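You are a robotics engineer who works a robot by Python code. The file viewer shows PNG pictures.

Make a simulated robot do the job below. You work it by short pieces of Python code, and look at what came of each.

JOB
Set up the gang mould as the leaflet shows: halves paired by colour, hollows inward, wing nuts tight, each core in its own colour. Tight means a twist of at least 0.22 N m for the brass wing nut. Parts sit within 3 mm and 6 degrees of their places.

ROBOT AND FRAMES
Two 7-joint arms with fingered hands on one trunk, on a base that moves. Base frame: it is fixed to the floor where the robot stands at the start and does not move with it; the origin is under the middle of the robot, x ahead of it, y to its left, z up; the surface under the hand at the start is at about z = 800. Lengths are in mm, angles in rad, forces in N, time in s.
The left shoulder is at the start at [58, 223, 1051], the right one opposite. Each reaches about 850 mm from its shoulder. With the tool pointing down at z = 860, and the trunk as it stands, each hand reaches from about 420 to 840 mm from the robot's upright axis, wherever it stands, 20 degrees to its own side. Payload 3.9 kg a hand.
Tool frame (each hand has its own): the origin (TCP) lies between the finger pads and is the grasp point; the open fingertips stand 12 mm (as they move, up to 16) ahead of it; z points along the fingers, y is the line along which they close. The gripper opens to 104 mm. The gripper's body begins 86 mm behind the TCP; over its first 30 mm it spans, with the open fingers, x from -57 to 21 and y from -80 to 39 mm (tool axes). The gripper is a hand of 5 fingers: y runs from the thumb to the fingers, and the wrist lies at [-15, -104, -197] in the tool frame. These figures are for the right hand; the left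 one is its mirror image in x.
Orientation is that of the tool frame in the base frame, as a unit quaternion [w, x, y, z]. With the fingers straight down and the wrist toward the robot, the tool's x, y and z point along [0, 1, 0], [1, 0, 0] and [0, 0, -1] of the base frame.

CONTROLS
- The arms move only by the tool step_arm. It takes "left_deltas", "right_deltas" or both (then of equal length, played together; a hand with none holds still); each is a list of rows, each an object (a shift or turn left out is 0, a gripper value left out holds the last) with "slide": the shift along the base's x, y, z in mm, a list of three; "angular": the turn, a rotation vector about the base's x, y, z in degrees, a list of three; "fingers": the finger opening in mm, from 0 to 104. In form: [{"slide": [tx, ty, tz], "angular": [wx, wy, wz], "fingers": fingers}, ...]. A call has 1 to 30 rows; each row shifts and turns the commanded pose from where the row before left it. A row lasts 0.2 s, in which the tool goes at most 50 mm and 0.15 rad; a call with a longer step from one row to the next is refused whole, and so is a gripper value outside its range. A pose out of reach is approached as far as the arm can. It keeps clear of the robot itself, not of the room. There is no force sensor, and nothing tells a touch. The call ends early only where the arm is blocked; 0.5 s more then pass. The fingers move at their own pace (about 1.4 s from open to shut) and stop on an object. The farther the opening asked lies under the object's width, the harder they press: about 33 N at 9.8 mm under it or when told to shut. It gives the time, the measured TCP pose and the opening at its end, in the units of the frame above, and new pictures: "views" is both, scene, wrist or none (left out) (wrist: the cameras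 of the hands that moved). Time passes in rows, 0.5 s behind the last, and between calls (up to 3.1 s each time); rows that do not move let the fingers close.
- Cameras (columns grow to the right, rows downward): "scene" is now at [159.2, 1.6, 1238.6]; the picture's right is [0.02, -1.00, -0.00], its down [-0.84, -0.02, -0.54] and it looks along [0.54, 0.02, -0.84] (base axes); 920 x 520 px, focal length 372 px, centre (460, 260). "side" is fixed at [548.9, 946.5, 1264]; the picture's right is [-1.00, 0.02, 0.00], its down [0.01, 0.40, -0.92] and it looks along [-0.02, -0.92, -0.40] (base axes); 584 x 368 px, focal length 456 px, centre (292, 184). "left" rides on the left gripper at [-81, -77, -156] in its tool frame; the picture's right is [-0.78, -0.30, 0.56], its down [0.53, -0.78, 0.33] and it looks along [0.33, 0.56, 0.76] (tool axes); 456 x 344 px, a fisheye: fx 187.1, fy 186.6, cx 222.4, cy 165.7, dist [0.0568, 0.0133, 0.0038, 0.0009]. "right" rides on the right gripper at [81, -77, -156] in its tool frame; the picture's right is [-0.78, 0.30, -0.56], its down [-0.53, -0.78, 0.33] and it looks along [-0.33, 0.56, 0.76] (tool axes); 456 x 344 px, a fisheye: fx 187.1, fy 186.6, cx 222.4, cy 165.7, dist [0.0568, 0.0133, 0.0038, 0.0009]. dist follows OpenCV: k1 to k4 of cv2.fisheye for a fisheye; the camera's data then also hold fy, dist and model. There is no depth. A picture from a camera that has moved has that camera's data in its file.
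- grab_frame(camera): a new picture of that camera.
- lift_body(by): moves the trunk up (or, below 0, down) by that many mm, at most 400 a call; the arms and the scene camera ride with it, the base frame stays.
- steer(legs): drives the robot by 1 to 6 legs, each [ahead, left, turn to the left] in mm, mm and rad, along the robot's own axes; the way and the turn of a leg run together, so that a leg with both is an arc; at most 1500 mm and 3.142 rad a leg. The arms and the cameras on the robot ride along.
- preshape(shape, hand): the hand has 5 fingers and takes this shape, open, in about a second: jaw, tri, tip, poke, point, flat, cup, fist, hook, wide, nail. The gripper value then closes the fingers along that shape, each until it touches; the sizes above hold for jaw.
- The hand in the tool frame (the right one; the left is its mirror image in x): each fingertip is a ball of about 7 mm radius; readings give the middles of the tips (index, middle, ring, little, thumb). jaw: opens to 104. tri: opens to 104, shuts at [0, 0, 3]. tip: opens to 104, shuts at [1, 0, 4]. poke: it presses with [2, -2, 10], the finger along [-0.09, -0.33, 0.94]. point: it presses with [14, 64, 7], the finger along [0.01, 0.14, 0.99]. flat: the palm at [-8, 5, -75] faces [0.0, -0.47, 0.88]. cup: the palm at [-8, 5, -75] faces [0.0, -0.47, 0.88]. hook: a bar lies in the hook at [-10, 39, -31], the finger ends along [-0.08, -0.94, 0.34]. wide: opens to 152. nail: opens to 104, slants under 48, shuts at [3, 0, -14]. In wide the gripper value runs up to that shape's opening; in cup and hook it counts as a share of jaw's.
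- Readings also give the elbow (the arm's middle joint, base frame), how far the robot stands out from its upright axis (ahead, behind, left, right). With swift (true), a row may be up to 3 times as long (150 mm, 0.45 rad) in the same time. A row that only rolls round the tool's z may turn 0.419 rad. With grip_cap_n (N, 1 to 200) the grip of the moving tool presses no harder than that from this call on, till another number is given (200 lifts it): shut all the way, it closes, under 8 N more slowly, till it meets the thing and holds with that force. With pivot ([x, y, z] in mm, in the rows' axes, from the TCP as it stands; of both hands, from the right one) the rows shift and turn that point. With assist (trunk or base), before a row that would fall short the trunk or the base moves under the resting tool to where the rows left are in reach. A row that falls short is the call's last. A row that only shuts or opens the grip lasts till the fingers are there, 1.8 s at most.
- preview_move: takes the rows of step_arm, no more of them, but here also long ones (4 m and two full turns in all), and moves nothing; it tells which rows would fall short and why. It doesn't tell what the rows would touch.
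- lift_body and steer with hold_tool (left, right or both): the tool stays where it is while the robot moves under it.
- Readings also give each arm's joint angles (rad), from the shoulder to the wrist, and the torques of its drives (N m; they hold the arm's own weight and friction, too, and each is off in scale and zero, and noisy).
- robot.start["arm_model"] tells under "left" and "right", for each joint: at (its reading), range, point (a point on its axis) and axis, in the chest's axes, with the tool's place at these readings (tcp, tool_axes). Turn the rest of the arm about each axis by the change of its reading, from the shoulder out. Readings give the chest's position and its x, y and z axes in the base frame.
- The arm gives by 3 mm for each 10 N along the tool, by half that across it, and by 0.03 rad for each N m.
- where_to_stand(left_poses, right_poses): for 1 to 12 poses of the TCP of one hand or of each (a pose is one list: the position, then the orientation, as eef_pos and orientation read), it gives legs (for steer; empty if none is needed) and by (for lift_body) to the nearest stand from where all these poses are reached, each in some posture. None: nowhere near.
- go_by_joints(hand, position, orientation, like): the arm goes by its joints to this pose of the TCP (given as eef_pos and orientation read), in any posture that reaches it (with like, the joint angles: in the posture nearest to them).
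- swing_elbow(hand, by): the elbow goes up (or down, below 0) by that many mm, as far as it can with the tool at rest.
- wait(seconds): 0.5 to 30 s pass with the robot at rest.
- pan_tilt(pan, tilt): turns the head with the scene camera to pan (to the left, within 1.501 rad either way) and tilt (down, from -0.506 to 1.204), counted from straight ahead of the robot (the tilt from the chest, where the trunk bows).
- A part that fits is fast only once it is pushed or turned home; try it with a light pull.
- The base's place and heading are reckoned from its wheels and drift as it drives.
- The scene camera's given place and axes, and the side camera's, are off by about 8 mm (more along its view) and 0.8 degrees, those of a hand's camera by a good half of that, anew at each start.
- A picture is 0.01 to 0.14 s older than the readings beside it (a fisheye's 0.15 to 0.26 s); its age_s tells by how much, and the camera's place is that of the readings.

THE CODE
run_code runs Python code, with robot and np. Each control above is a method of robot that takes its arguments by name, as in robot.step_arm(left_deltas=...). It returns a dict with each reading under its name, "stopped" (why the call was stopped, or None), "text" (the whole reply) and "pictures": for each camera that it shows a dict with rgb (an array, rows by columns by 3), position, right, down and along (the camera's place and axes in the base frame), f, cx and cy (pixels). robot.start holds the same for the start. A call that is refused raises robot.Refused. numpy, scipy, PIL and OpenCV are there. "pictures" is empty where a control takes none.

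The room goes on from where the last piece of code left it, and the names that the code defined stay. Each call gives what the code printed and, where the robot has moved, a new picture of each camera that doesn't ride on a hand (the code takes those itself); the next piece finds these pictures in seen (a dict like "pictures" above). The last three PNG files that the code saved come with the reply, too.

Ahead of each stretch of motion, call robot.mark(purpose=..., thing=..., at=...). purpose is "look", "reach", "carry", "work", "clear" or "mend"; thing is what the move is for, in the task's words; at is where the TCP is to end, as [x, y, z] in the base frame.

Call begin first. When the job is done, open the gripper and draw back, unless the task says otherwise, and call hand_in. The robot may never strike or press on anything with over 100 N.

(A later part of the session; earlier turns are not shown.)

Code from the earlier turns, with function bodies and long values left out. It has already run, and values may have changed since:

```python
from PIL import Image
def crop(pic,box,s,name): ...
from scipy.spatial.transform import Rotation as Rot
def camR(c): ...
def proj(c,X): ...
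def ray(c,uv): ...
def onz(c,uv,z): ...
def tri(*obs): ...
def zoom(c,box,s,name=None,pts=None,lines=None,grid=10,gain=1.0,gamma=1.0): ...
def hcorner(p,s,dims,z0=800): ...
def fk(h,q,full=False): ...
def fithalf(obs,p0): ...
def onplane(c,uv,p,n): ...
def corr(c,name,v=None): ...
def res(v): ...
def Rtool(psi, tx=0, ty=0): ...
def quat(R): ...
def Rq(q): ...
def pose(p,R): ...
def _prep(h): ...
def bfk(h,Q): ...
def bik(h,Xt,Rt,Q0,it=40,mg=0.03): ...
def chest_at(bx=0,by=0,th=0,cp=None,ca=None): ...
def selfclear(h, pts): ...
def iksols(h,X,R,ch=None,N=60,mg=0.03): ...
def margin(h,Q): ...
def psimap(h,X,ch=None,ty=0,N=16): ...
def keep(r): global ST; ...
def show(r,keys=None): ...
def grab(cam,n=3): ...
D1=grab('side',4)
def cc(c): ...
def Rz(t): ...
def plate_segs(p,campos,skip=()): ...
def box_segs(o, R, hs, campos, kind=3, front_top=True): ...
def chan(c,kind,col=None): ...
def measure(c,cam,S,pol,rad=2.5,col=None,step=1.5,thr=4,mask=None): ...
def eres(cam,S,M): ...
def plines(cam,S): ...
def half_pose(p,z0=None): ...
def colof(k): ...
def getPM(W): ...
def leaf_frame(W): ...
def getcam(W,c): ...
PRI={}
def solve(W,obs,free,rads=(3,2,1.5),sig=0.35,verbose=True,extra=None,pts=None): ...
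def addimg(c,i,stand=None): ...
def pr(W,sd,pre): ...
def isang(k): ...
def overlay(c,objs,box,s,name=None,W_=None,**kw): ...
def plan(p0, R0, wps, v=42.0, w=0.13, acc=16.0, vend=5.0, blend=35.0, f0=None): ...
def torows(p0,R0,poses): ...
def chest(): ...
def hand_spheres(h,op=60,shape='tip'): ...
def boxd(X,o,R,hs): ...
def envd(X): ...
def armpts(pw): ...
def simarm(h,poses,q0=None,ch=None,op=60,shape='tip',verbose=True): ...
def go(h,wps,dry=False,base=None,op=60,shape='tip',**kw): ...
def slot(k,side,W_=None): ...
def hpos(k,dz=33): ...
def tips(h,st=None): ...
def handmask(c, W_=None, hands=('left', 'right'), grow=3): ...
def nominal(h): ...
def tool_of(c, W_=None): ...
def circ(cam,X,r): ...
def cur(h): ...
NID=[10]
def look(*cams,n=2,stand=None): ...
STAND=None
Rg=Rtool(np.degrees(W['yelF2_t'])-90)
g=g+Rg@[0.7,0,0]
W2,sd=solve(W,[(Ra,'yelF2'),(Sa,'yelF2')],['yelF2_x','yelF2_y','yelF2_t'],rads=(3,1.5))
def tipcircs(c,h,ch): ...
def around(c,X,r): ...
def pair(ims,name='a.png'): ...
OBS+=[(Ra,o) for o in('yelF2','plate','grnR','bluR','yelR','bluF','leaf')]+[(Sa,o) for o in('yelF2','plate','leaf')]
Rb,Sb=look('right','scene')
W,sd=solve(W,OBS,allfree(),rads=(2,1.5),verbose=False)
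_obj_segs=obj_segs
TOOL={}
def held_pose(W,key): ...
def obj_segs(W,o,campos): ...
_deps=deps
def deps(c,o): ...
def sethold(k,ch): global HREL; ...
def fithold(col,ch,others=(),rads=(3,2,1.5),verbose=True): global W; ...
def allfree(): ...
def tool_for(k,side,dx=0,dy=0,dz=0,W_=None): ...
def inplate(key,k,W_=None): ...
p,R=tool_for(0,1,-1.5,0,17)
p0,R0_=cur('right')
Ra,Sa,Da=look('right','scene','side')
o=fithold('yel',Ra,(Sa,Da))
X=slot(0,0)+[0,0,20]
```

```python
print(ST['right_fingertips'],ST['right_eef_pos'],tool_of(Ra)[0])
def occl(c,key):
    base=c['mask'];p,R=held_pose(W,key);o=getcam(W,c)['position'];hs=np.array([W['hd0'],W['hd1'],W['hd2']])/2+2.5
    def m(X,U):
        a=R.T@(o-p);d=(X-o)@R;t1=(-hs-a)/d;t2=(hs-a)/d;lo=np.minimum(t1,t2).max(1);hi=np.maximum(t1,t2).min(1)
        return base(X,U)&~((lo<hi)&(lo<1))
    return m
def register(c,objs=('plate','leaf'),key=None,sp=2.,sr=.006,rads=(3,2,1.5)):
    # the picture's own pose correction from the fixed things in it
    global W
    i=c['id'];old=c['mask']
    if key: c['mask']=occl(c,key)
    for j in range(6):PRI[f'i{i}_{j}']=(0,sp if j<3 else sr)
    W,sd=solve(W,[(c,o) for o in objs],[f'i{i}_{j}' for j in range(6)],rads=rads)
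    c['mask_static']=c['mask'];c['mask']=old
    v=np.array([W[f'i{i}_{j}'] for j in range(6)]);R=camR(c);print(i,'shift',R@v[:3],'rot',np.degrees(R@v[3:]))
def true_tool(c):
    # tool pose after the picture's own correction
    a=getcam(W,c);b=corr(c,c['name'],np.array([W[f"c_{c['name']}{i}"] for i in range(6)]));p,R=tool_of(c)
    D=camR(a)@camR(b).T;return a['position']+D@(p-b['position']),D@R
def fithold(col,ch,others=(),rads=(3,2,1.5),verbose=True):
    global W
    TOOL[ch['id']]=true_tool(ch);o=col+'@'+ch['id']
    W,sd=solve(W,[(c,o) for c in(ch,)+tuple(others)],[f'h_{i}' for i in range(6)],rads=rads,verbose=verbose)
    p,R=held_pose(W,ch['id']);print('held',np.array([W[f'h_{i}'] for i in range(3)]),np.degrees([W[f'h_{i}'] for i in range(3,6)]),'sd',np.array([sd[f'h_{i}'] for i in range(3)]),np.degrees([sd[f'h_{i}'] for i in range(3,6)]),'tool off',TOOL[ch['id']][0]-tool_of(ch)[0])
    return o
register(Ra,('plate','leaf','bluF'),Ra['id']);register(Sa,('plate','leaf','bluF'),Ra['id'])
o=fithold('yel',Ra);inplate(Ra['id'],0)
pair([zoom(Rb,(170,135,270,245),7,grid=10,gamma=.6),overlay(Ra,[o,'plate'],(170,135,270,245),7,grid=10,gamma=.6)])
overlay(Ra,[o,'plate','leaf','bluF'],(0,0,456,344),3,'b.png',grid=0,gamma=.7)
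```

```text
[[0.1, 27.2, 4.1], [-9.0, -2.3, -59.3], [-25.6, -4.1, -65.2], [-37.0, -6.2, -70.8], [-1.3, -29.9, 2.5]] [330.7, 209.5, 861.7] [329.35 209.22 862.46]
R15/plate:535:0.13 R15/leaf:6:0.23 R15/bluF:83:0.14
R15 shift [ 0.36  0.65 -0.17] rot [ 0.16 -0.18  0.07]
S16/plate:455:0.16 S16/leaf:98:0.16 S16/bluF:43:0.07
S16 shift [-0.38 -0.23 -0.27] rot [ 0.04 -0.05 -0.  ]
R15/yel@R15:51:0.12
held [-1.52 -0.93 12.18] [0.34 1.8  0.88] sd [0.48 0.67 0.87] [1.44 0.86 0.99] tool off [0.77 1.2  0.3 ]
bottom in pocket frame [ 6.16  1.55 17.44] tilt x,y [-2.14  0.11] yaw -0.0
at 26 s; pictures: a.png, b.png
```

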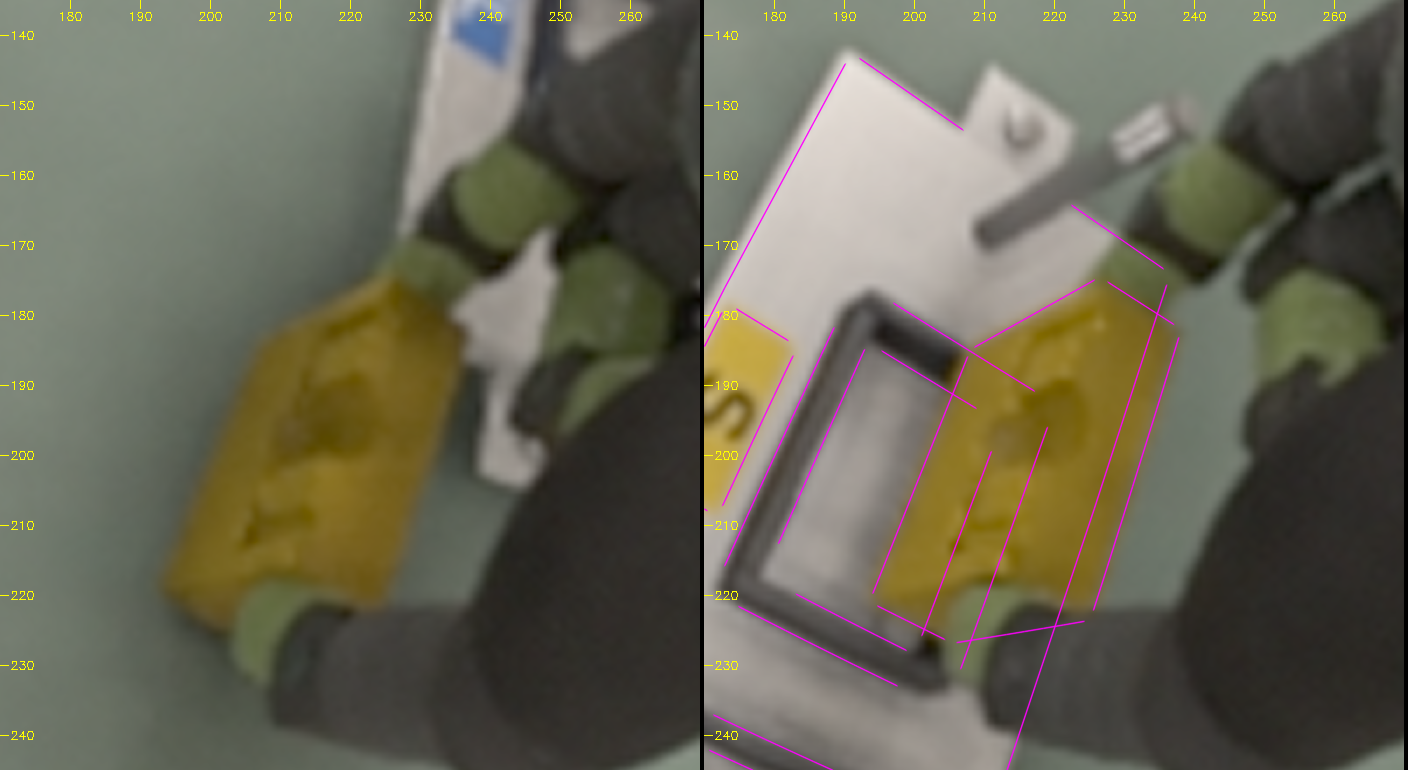

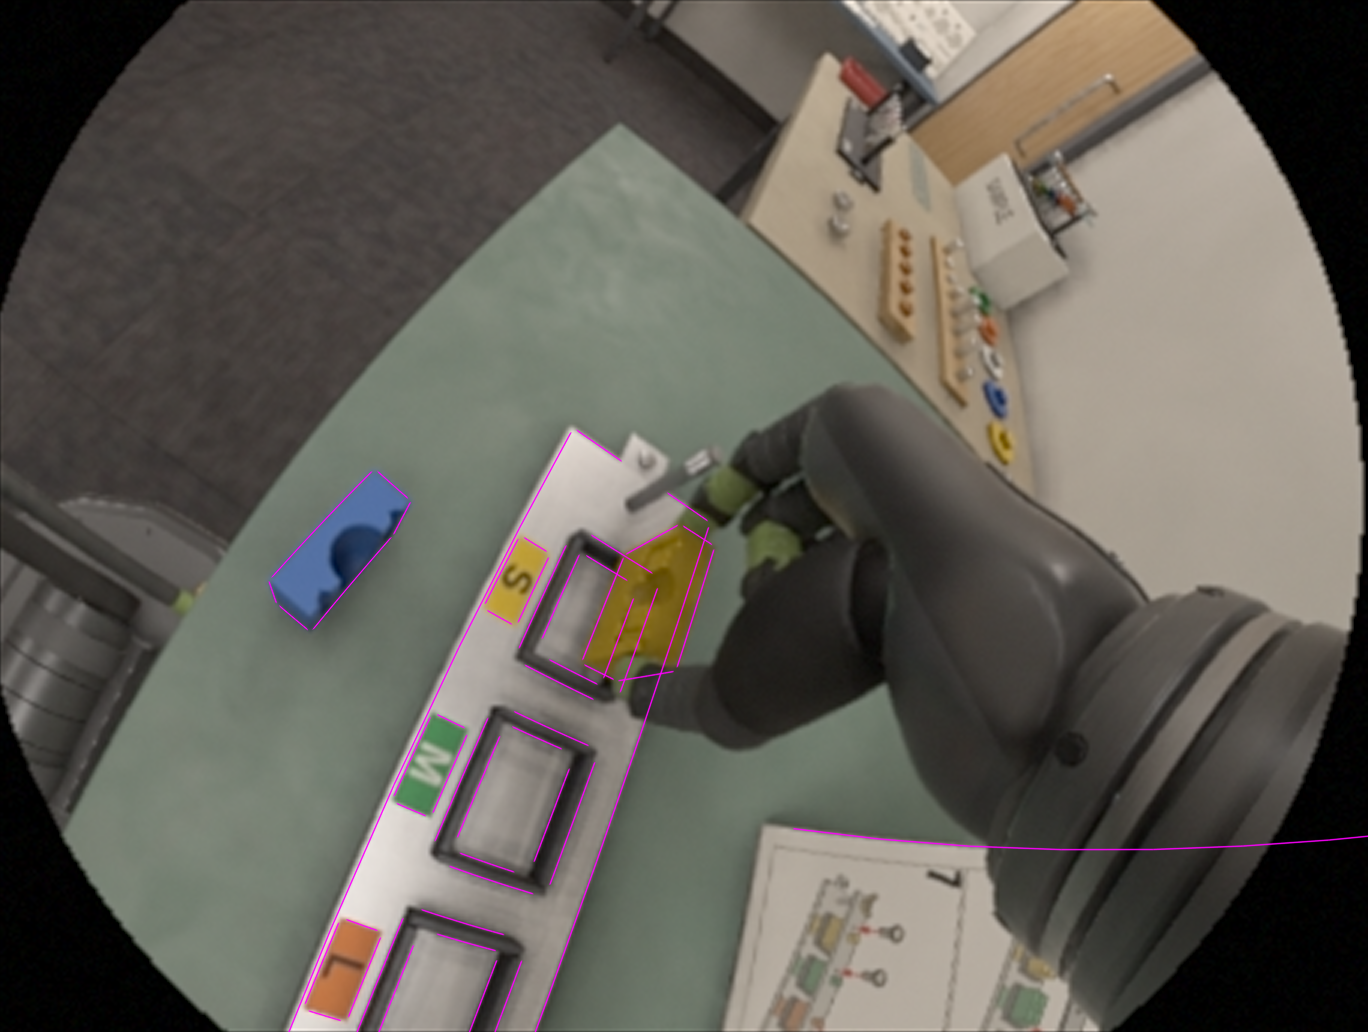

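```python
b=TOOL[Ra['id']]
go('right',[tool_for(0,1,-1.8,0,13),tool_for(0,1,-1.5,0,4)],base=b,v=8,acc=4,vend=3,blend=2)
def check(h,col,k,objs=('plate','leaf'),extra=(),r=60,img=True):
    ca=look(h);TOOL[ca['id']]=tool_of(ca);register(ca,objs,ca['id'])
    oth=[]
    for e in extra:
        c=look(e);oth.append(c)
        if e=='scene':register(c,objs,ca['id'])
    o=fithold(col,ca,oth);bt=inplate(ca['id'],k);X=slot(k,0)+[0,0,20]
    if img: pair([overlay(c,[o,'plate'],around(c,X,rr),520/2/rr,grid=0,gamma=.65) for c,rr in[(ca,r)]+[(c,40) for c in oth]])
    return ca,bt
Ra,bt=check('right','yel',0,('plate','leaf','bluF'),('scene',));print(ST['right_fingertips'])
```

```text
right at [332.39 207.57 850.15] err [ 0.61 -1.15  0.77] [-0.39 -0.01  0.03] w 41.0 q [0.942, -0.028, -1.41, 1.44, 1.028, -1.0, -0.134] elb [275.0, -194.2, 1039.1] t 26.9
R18/plate:537:0.13 R18/leaf:4:0.23 R18/bluF:90:0.14
R18 shift [-0.18 -0.49  0.21] rot [ 0.07 -0.2   0.  ]
S19/plate:467:0.17 S19/leaf:100:0.16 S19/bluF:43:0.07
S19 shift [-0.29 -0.16 -0.2 ] rot [ 0.03 -0.04 -0.01]
R18/yel@R18:53:0.12 S19/yel@R18:6:0.19
held [-1.4   0.02 11.83] [-0.28  1.46  1.22] sd [0.47 0.7  0.88] [1.5  0.72 1.  ] tool off [ 0.36 -0.28  0.57]
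bottom in pocket frame [ 7.66 -0.37  5.71] tilt x,y [ 0.11 -0.32] yaw 0.4
[[0.1, 27.2, 4.1], [-9.0, -2.3, -59.3], [-25.6, -4.1, -65.2], [-37.0, -6.2, -70.8], [-1.3, -29.9, 2.5]]
at 27 s; pictures: scene, side, a.png
```

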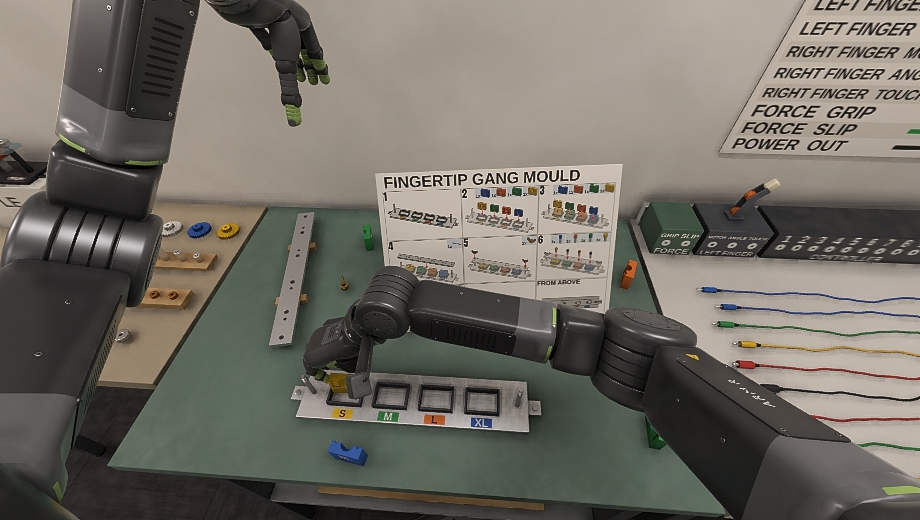

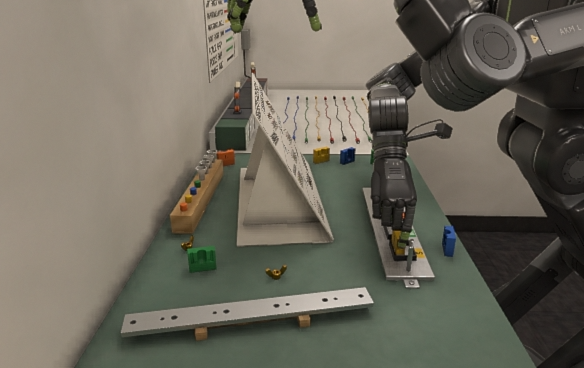

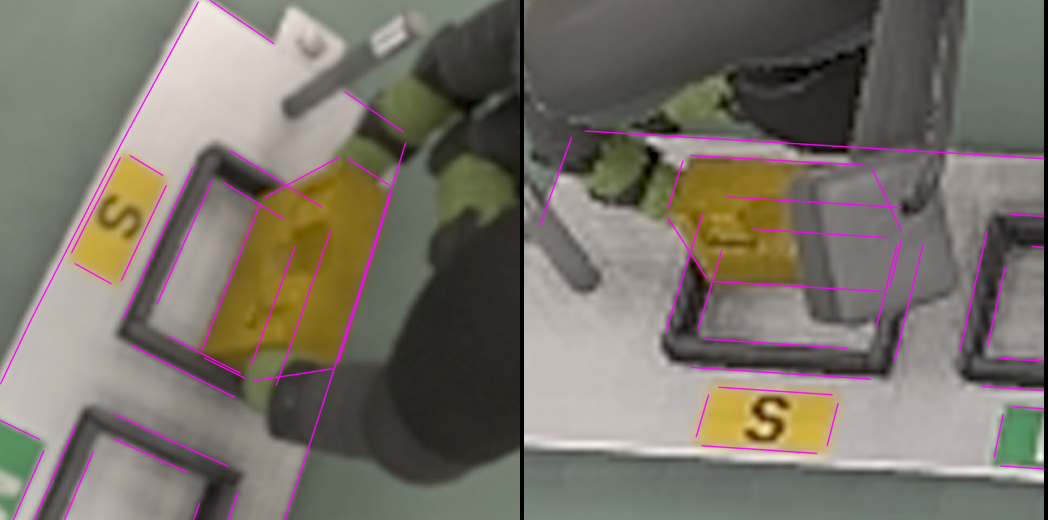

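```python
go('right',[tool_for(0,1,0.5,0,-0.7)],base=TOOL[Ra['id']],v=4,acc=3,vend=2)
Ra,bt=check('right','yel',0,('plate','leaf','bluF'),('scene',),img=False)
robot.mark(purpose='clear',thing='yellow half',at=[float(a) for a in tool_for(0,1,0,0,50)[0]])
keep(robot.step_arm(right_deltas=[{'fingers':55}]));print(ST['right_width'])
p0,R0_=cur('right')
for ty in(15,25):
    g=hpos('grnR');Rg=Rtool(np.degrees(W['grnR_t'])-90,0,ty);s=slot(1,1)
    go('right',[(p0+[0,0,55],R0_),((300,-230,915),Rtool(10,0,ty),64),(g+[0,0,35],Rg),(g,Rg),(g+[0,0,60],Rg),((300,-100,915),Rtool(40,0,ty)),(s+[0,0,60],Rtool(87,0,ty)),(s+[0,0,33],Rtool(87,0,ty))],dry=True)
```

```text
right at [332.8  206.44 846.76] err [-0.97 -1.35  2.44] [0.14 0.18 0.36] w 41.3 q [0.986, -0.026, -1.473, 1.428, 1.065, -0.948, -0.11] elb [281.6, -192.5, 1050.3] t 28.0
R20/plate:533:0.15 R20/leaf:3:0.32 R20/bluF:94:0.15
R20 shift [-0.04  1.13 -1.26] rot [ 0.27 -0.12 -0.06]
S21/plate:457:0.18 S21/leaf:98:0.15 S21/bluF:43:0.07
S21 shift [-0.2  -0.21 -0.18] rot [ 0.03 -0.02 -0.01]
R20/yel@R20:53:0.13 S21/yel@R20:8:0.34
held [-1.37 -0.31 12.03] [-0.29  3.03  0.97] sd [0.47 0.75 0.87] [1.51 0.74 0.97] tool off [ 0.34  1.79 -0.77]
bottom in pocket frame [8.52 0.31 0.78] tilt x,y [-1.49 -0.41] yaw 0.0
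55.2
sim: rows 42 max err 0.0 end q [ 0.95  0.17 -1.38  1.49  1.38 -1.02 -0.3 ] elbow [ 279. -258. 1042.] {('hand', 'table'): (32, 41, 9)}
every row is in reach
sim: rows 42 max err 0.0 end q [ 0.93  0.13 -1.31  1.33  1.56 -1.12 -0.41] elbow [ 277. -243. 1037.] {('hand', 'table'): (32, 41, 9)}
every row is in reach
at 29 s; pictures: scene, side
```

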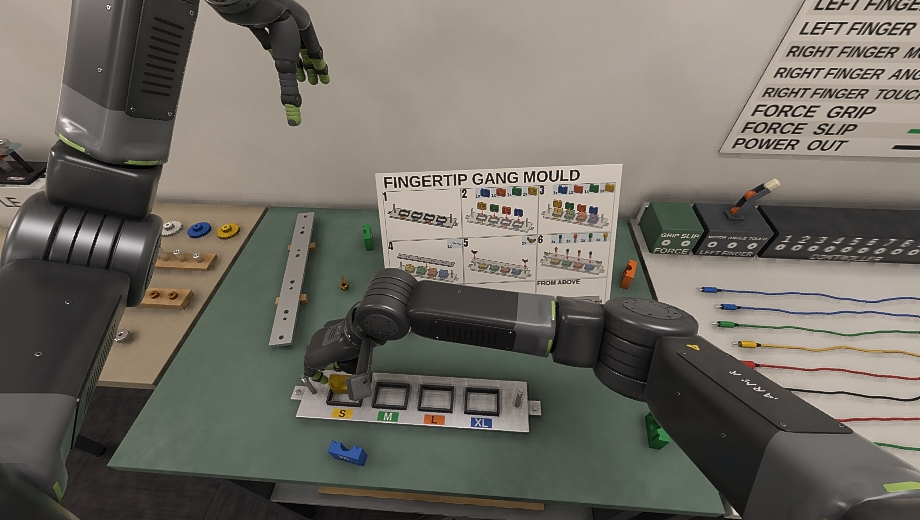

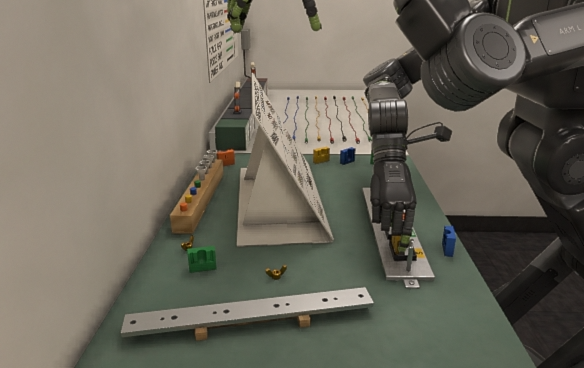

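```python
def grasp_pose(k,h,psi_off,ty,hz=29.5):
    R=Rtool(np.degrees(W[k+'_t'])+psi_off,0,ty);return hpos(k,hz)-R@[-0.6 if h=='right' else .6,-0.5,3.3],R
g,Rg=grasp_pose('grnR','right',-90,15)
robot.mark(purpose='reach',thing='green half',at=[float(a) for a in g])
go('right',[(p0+[0,0,55],R0_,55),((300,-215,915),Rtool(10,0,15),63),(g+[0,0,32],Rg)],f0=55)
def refit(k,imgs,rads=(3,2,1.5)):
    global W
    old=np.array([W[k+'_x'],W[k+'_y'],np.degrees(W[k+'_t'])])
    W,sd=solve(W,[(c,k) for c in imgs],[k+'_x',k+'_y',k+'_t'],rads=rads);pr(W,sd,k);print('moved',np.array([W[k+'_x'],W[k+'_y'],np.degrees(W[k+'_t'])])-old)
Ra,Sa=look('right','scene')
register(Ra,('plate','leaf','bluR','yelR'));register(Sa,('plate','leaf','bluF'))
refit('grnR',(Ra,Sa))
pair([overlay(Ra,['grnR','bluR','yelR','plate','orR'],(0,0,456,344),2.2,grid=0,gamma=.7),overlay(Sa,['plate'],(290,355,400,440),5,grid=0,gamma=.7)])
```

```text
right at [ 274.22 -290.08  867.83] err [ 1.37  1.8  -0.28] [ 0.4  -0.03 -0.12] w 62.2 q [0.229, 1.588, -1.101, 2.431, 0.009, -0.745, 1.876] elb [25.4, -549.3, 1222.3] t 35.1
R22/plate:184:0.13 R22/leaf:25:0.08 R22/bluR:35:0.31 R22/yelR:57:0.19
R22 shift [ 0.2   0.54 -0.64] rot [-0.23 -0.11 -0.09]
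S23/plate:590:0.17 S23/leaf:120:0.17 S23/bluF:43:0.11
S23 shift [-0.1 -0.2  0. ] rot [ 0.03 -0.01 -0.01]
R22/grnR:59:0.16 S23/grnR:56:0.10
grnR_x=271.98(0.36), grnR_y=-291.32(0.19), grnR_t=80.31(0.80)
moved [-0.42  0.2   0.22]
at 35 s; pictures: scene, side, a.png
```

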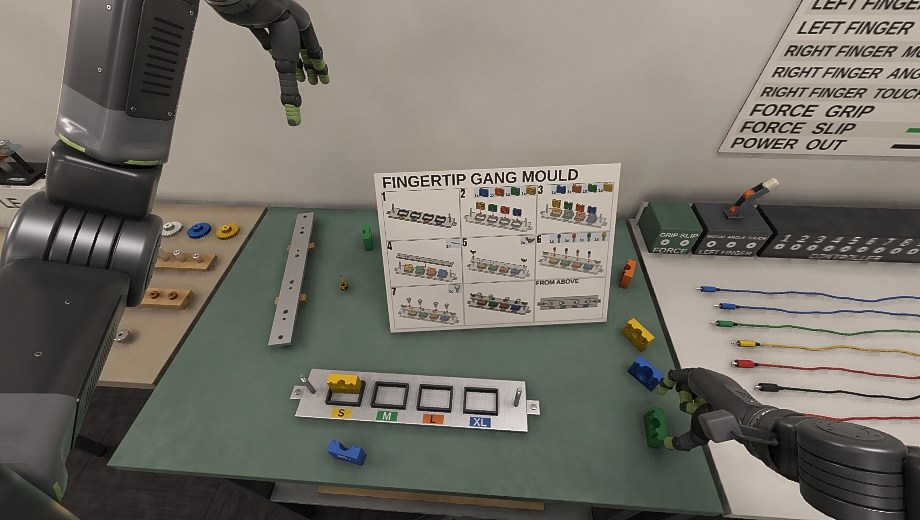

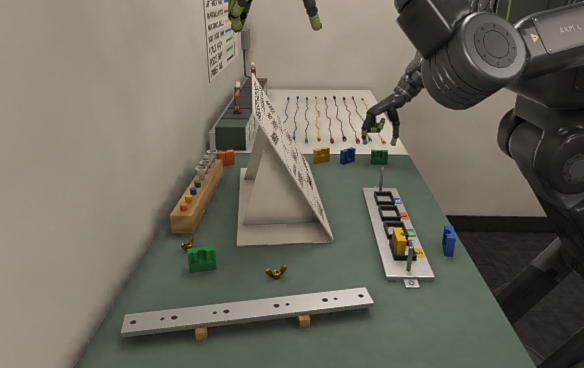

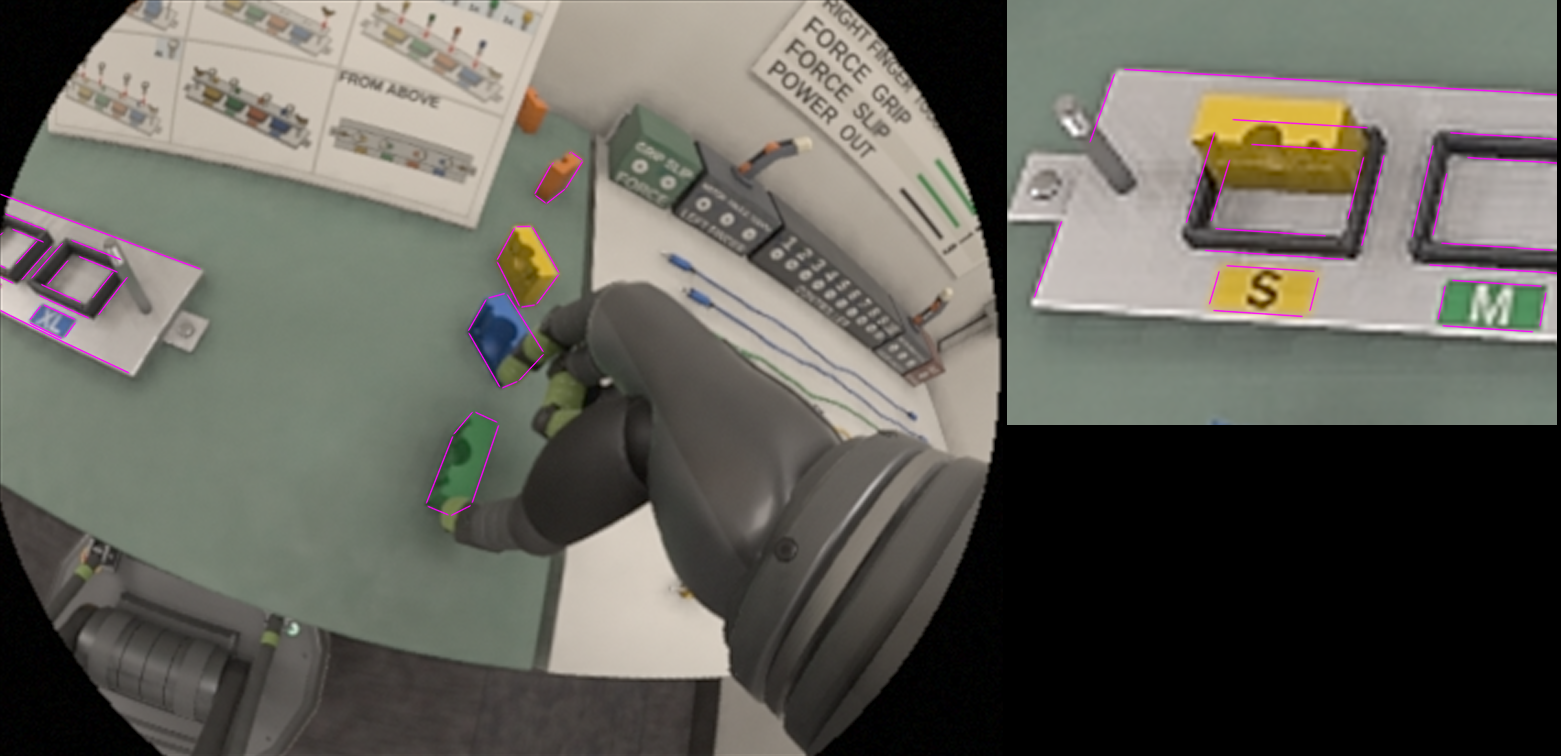

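```python
def keepobs(c,objs):
    global OBS
    if 'mask_static' in c: c=dict(c);c['mask']=c['mask_static']
    for j in range(6):PRI[f"i{c['id']}_{j}"]=(0,.9 if j<3 else .003)
    OBS+=[(c,o) for o in objs]
for k in list(PRI):
    if k[0]=='i' and PRI[k][1] in(.4,.0015): PRI[k]=(0,.9 if int(k[-1])<3 else .003)
keepobs(Ra,('plate','leaf','bluR','yelR','grnR','orR'))
def allfree():
    ids={c['id'] for c,o in OBS}
    return [k for k in W if k not in('p_sy','p_sz','p_sr','lf_z') and not k.startswith('h_') and (k[0]!='i' or k[1:].split('_')[0] in ids)]
def pick(h,k,psi_off,ty,ch,objs,hz=29.5,scene=True,cap=14):
    g,Rg=grasp_pose(k,h,psi_off,ty,hz)
    go(h,[(g+[0,0,18],Rg),(g,Rg)],base=true_tool(ch),v=14,acc=7,vend=3,blend=5)
    ca=look(h);register(ca,objs+(k,),rads=(3,1.5));p,R=true_tool(ca);e=p-g;print('grasp error',e)
    if np.linalg.norm((R.T@e)[[0]])>1.8 or np.linalg.norm(e)>3.5:
        go(h,[(g,Rg)],base=(p,R),v=5,acc=5);ca=look(h);register(ca,objs+(k,),rads=(3,1.5));p,R=true_tool(ca);print('grasp error',p-g)
    global HREL
    HREL=R.T@Rz(W[k+'_t']);t=R.T@(hpos(k,W['hd2']/2)-p)
    for i in range(6):W[f'h_{i}']=t[i] if i<3 else 0.;PRI[f'h_{i}']=(W[f'h_{i}'],[1.5,1.5,1.,.03,.06,.04][i])
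    print('before closing',t)
    keep(robot.step_arm(**{h+'_deltas':[{'fingers':30}]},grip_cap_n=cap));print('width',ST[h+'_width'],ST[h+'_fingertips'])
    cb=look(h);register(cb,objs,rads=(3,1.5));o=fithold(colof(k),cb)
    overlay(cb,[o],(150,125,290,255),4,'a.png',grid=0,gamma=.65)
    return ca,cb
Ra,Rb=pick('right','grnR',-90,15,Ra,('plate','leaf','bluR','yelR','orR'))
keepobs(Ra,('plate','leaf','bluR','yelR','grnR','orR'))
```

```text
right at [ 272.3  -291.1   836.39] err [-0.13  0.58  0.28] [-0.15  0.41  0.11] w 62.2 q [0.194, 1.518, -1.129, 2.358, -0.068, -0.735, 1.885] elb [29.5, -548.7, 1195.8] t 36.3
R24/plate:142:0.13 R24/leaf:21:0.06 R24/bluR:45:0.16 R24/yelR:63:0.24 R24/orR:33:0.19 R24/grnR:68:0.12
R24 shift [0.35 0.21 1.66] rot [-0.19 -0.08 -0.03]
grasp error [0.46 0.19 2.21]
before closing [-3.73 -0.85 14.37]
width 41.5 [[0.0, 25.5, 3.6], [-8.4, -3.3, -53.1], [-24.5, -7.0, -59.2], [-35.5, -7.0, -66.0], [0.0, -30.8, 3.4]]
R25/plate:140:0.13 R25/leaf:20:0.13 R25/bluR:46:0.24 R25/yelR:63:0.22 R25/orR:33:0.27
R25 shift [0.1  0.63 0.04] rot [-0.18 -0.05 -0.05]
R25/grn@R25:50:0.11
held [-4.74 -0.93 14.23] [0.12 0.17 0.44] sd [0.53 1.18 0.93] [1.67 0.83 1.13] tool off [0.22 0.04 0.26]
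at 38 s; pictures: scene, side, a.png
```

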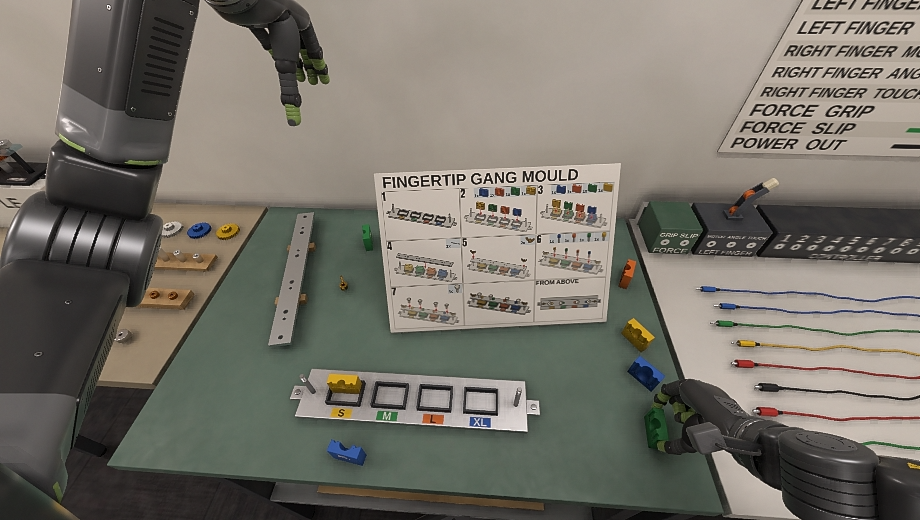

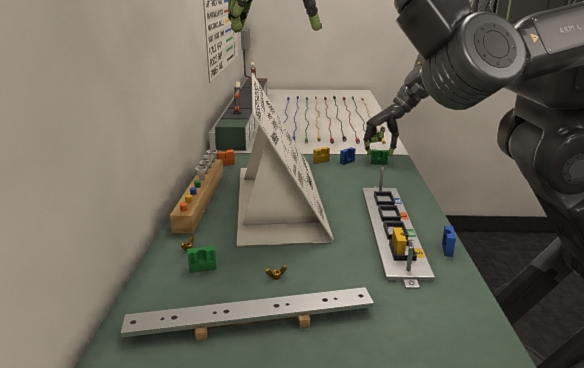

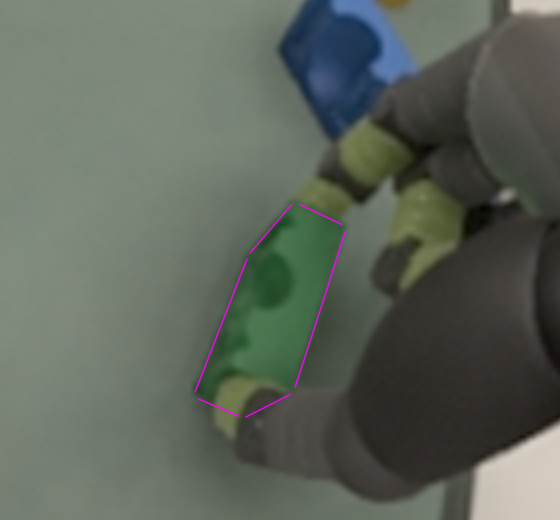

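```python
p,R=tool_for(1,1,-1.8,0,17);p0,R0_=true_tool(Rb)
robot.mark(purpose='carry',thing='green half',at=[float(a) for a in tool_for(1,1)[0]])
go('right',[(p0+[0,0,65],R0_),((305,-110,928),Rtool(40,0,15)),(p+[0,-15,50],R),(p,R)],base=(p0,R0_))
FULL={0}
def PL(): return ('plate',tuple(FULL))
Ra,bt=check('right','grn',1,(PL(),'leaf','bluF'),('scene',))
```

```text
right at [326.7  131.4  865.13] err [-0.81 -1.25  0.01] [ 0.15  0.22 -0.09] w 41.2 q [0.941, 0.176, -1.326, 1.543, 1.34, -1.079, -0.244] elb [276.9, -258.8, 1040.5] t 43.1
R26/('plate', (0,)):552:0.13 R26/leaf:0:0.00 R26/bluF:71:0.37
R26 shift [-0.43  0.86 -0.21] rot [ 0.04 -0.02  0.03]
S27/('plate', (0,)):452:0.17 S27/leaf:108:0.14 S27/bluF:43:0.11
S27 shift [-0.18 -0.31 -0.04] rot [ 0.04 -0.02  0.  ]
R26/grn@R26:46:0.10 S27/grn@R26:39:0.12
held [-4.21 -1.25 14.48] [-0.14  1.56  0.39] sd [0.46 0.72 0.76] [1.55 0.5  0.77] tool off [-0.42  1.01 -0.14]
bottom in pocket frame [ 4.96 -0.42 16.76] tilt x,y [-1.18 -0.44] yaw -0.1
at 43 s; pictures: scene, side, a.png
```

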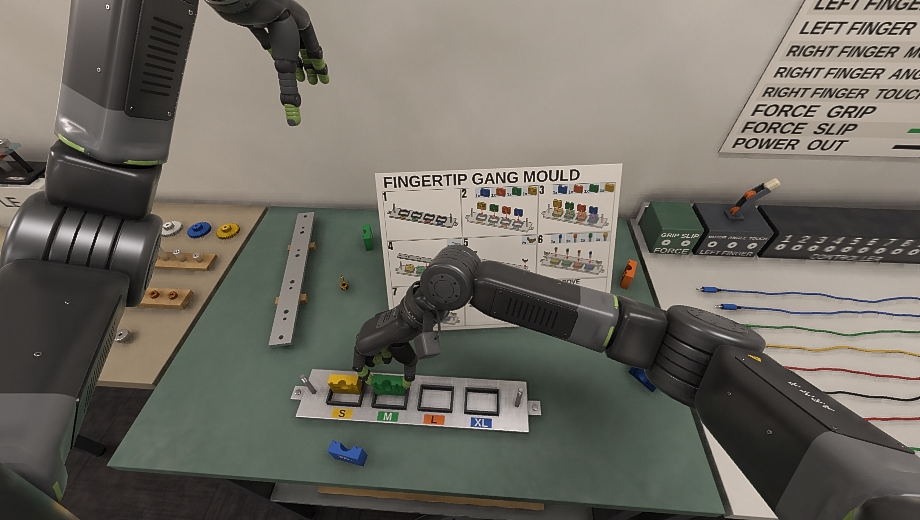

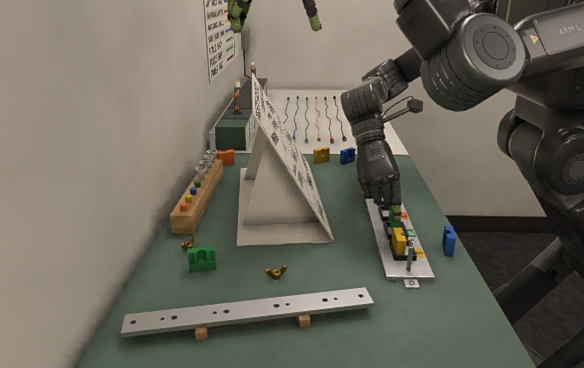

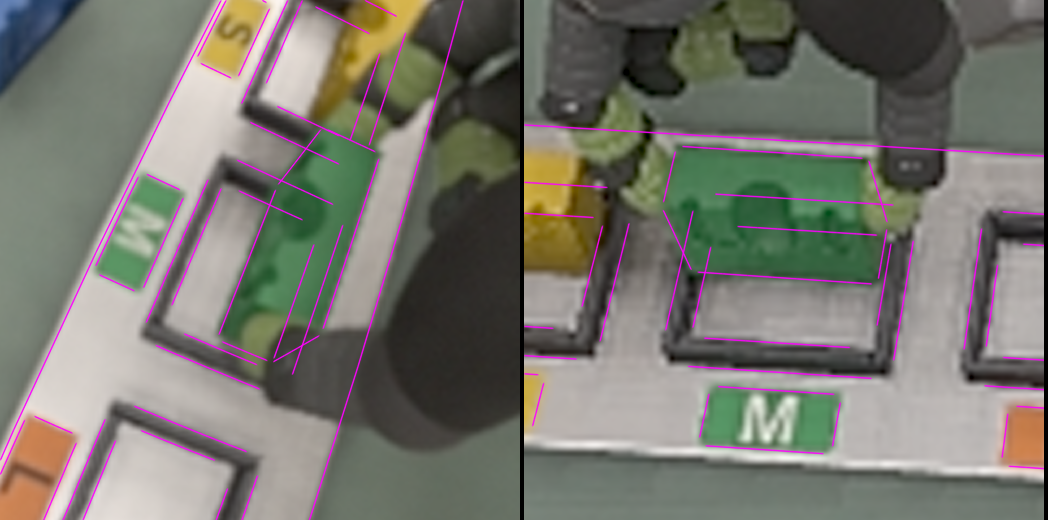

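```python
keepobs(Ra,(PL(),'bluF'))
def seat_rear(h,k,ch):
    go(h,[tool_for(k,1,-1.8,0,13),tool_for(k,1,-1.2,0,4),tool_for(k,1,0.5,0,-0.8)],base=TOOL[ch['id']],v=6,acc=4,vend=2,blend=2)
seat_rear('right',1,Ra)
Ra,bt=check('right','grn',1,(PL(),'leaf','bluF'),('scene',))
```

```text
right at [331.73 131.21 849.17] err [ 0.96 -1.65  1.74] [-0.25 -0.03 -0.04] w 41.3 q [0.923, 0.161, -1.328, 1.477, 1.361, -1.073, -0.298] elb [269.7, -254.3, 1033.6] t 44.3
R28/('plate', (0,)):573:0.14 R28/leaf:0:0.00 R28/bluF:76:0.36
R28 shift [-1.5  -0.26  1.05] rot [0.11 0.07 0.02]
S29/('plate', (0,)):459:0.16 S29/leaf:110:0.15 S29/bluF:43:0.09
S29 shift [-0.29 -0.18 -0.14] rot [ 0.04 -0.03 -0.01]
R28/grn@R28:43:0.09 S29/grn@R28:39:0.13
held [-4.2   0.08 14.05] [-0.46  2.34  0.44] sd [0.47 0.88 0.75] [1.56 0.49 0.84] tool off [-1.74  0.09  1.14]
bottom in pocket frame [ 8.38 -0.25  2.49] tilt x,y [-0.76 -0.17] yaw 0.0
at 44 s; pictures: scene, side, a.png
```

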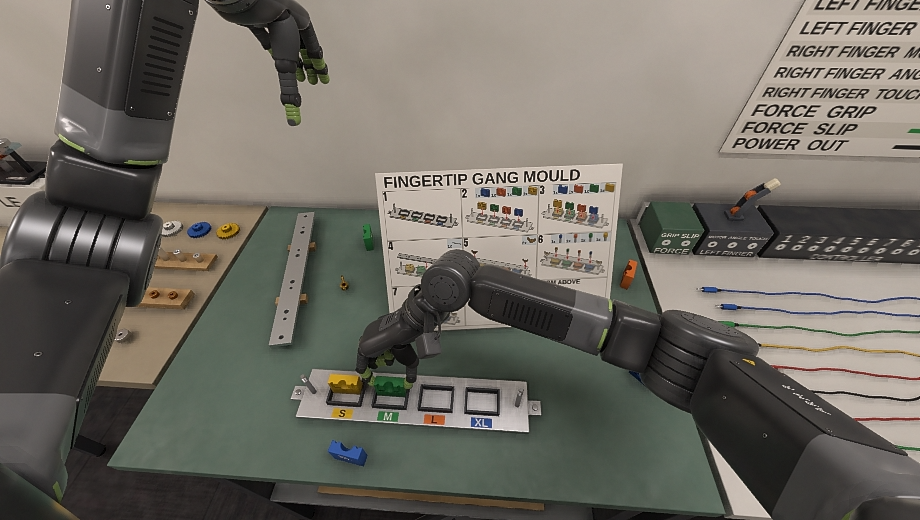

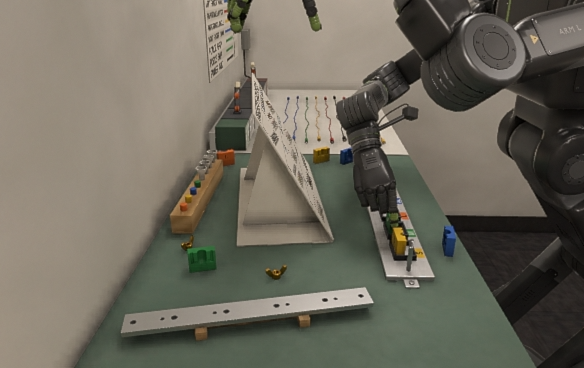

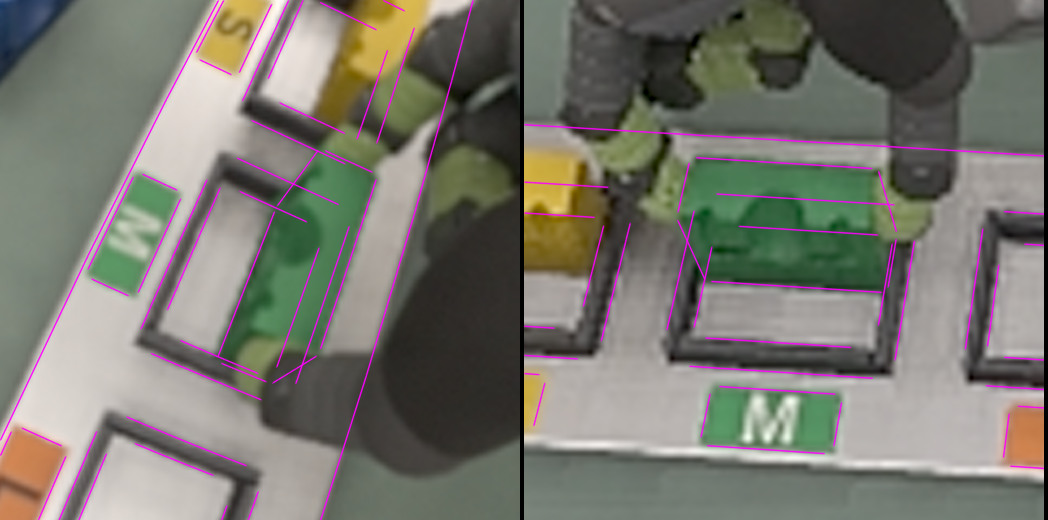

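```python
def release(h,thing,dz=-1.5,op=55):
    p0,R0_=cur(h)
    if dz: keep(robot.step_arm(**{h+'_deltas':[{'slide':[0,0,dz]}]}))
    robot.mark(purpose='clear',thing=thing,at=[float(a) for a in p0+[0,0,50]])
    keep(robot.step_arm(**{h+'_deltas':[{'fingers':op}]}));return cur(h)
p0,R0_=release('right','green half',-2.2);FULL.add(1)
g,Rg=grasp_pose('orR','right',-90,22);s=slot(2,1)
wp=[(p0+[0,0,58],R0_,55),((370,-170,925),Rtool(35,0,20),63),((500,-335,905),Rtool(-15,0,22)),(g+[0,0,32],Rg)]
_=go('right',wp+[(g,Rg),(g+[0,0,50],Rg),((480,-335,915),Rtool(-10,0,22)),((355,-150,930),Rtool(45,0,22)),(s+[0,-10,90],Rtool(87,0,22)),(s+[0,0,33],Rtool(87,0,22))],dry=True)
```

```text
sim: rows 49 max err 0.0 end q [ 0.87  0.34 -1.25  1.55  1.52 -1.15 -0.43] elbow [ 255. -315. 1031.] {('hand', 'leaf'): (27, 17, 12), ('hand', 'gusset'): (57, 15, 12), ('hand', 'table'): (32, 48, 9)}
every row is in reach
at 46 s; pictures: scene, side
```

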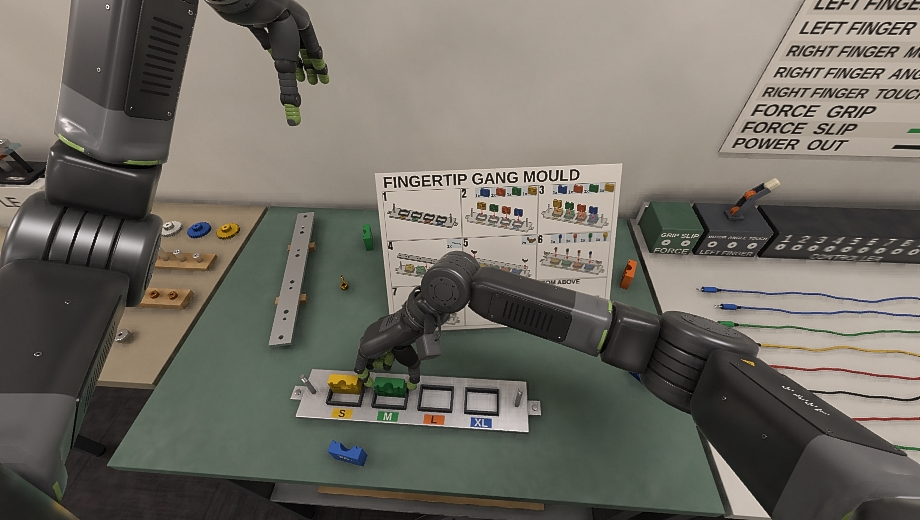

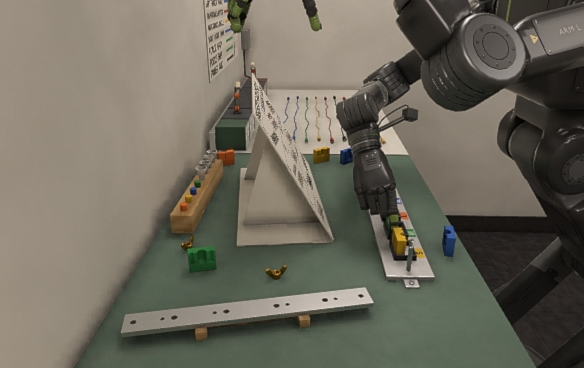

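```python
robot.mark(purpose='reach',thing='orange half',at=[float(a) for a in g])
go('right',[(p0+[0,0,58],R0_,55),((360,-200,925),Rtool(35,0,20),63),((485,-350,905),Rtool(-15,0,22)),(g+[0,0,32],Rg)],f0=55,blend=60)
Ra,Sa=look('right','scene')
register(Ra,('leaf','yelR','bluR',PL()));register(Sa,(PL(),'leaf','bluF'))
refit('orR',(Ra,Sa))
pair([overlay(Ra,['orB','bluR','yelR','leaf','orR'],(0,0,456,344),2.2,grid=0,gamma=.7),overlay(Sa,['plate'],(310,355,420,440),5,grid=0,gamma=.7)])
```

```text
right at [ 586.09 -335.77  867.23] err [ 0.94  1.97 -0.82] [-0.04 -0.25  0.06] w 63.2 q [0.747, 0.897, -0.89, 1.45, 0.731, -0.824, 1.145] elb [166.3, -468.1, 1077.8] t 52.6
R30/leaf:33:0.14 R30/yelR:30:0.12 R30/bluR:0:0.00 R30/('plate', (0, 1)):0:0.00
R30 shift [ 1.69 -0.65  0.09] rot [ 0.04 -0.16  0.03]
S31/('plate', (0, 1)):414:0.15 S31/leaf:120:0.16 S31/bluF:43:0.09
S31 shift [-0.15 -0.34 -0.  ] rot [ 0.05 -0.02 -0.01]
R30/orR:55:0.23 S31/orR:32:0.17
orR_x=584.70(0.38), orR_y=-336.96(0.26), orR_t=65.17(0.69)
moved [-0.3  -0.05  1.34]
at 53 s; pictures: scene, side, a.png
```

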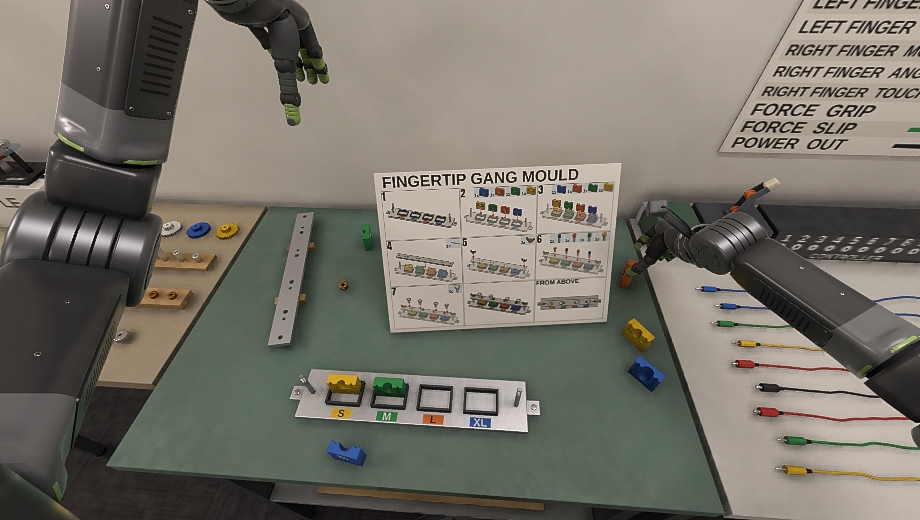

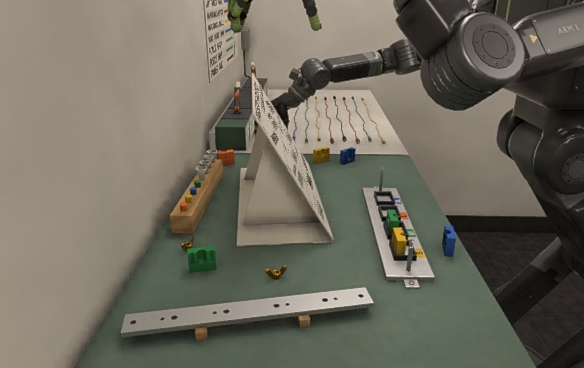

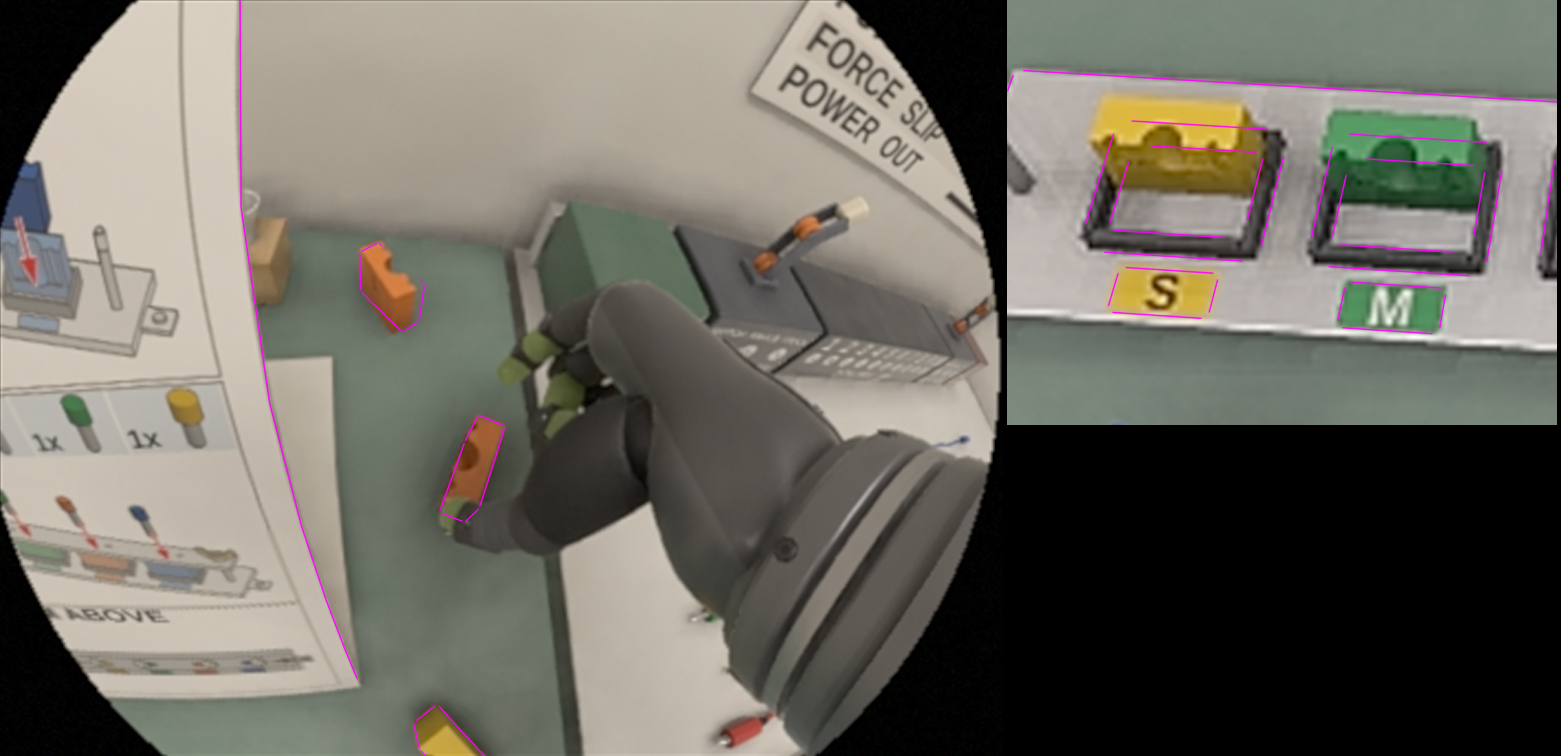

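```python
refit('orB',(Ra,D1),rads=(4,3,2,1.5))
keepobs(Ra,('leaf','yelR','orR','orB'))
Ra,Rb=pick('right','orR',-90,22,Ra,('leaf','yelR','orB'))
keepobs(Ra,('leaf','yelR','orR','orB'))
```

```text
R30/orB:48:0.09 D1/orB:24:0.33
orB_x=714.48(0.46), orB_y=-292.33(0.25), orB_t=-61.46(0.90)
moved [ -0.24   2.47 -11.4 ]
right at [ 584.18 -338.68  836.05] err [-0.68 -0.89  0.  ] [ 0.09  0.26 -0.01] w 63.2 q [0.73, 0.88, -0.93, 1.381, 0.747, -0.737, 1.11] elb [168.9, -462.9, 1072.1] t 53.8
R32/leaf:29:0.07 R32/yelR:24:0.11 R32/orB:52:0.15 R32/orR:70:0.24
R32 shift [0.88 0.77 2.39] rot [-0.04 -0.19 -0.02]
grasp error [ 0.78 -0.24  2.63]
before closing [-5.18 -1.28 14.32]
width 41.8 [[1.0, 26.9, 4.2], [-9.1, -4.1, -51.6], [-25.2, -6.8, -59.6], [-36.2, -6.8, -66.2], [0.1, -30.0, 2.1]]
R33/leaf:29:0.06 R33/yelR:23:0.11 R33/orB:52:0.10
R33 shift [1.12 1.35 0.37] rot [ 0.04 -0.18  0.03]
R33/or@R33:48:0.12
held [-5.65 -1.09 14.09] [-0.08 -1.74 -0.15] sd [0.5  1.44 0.94] [1.68 0.52 0.77] tool off [1.67 1.53 0.52]
at 55 s; pictures: scene, side, a.png
```

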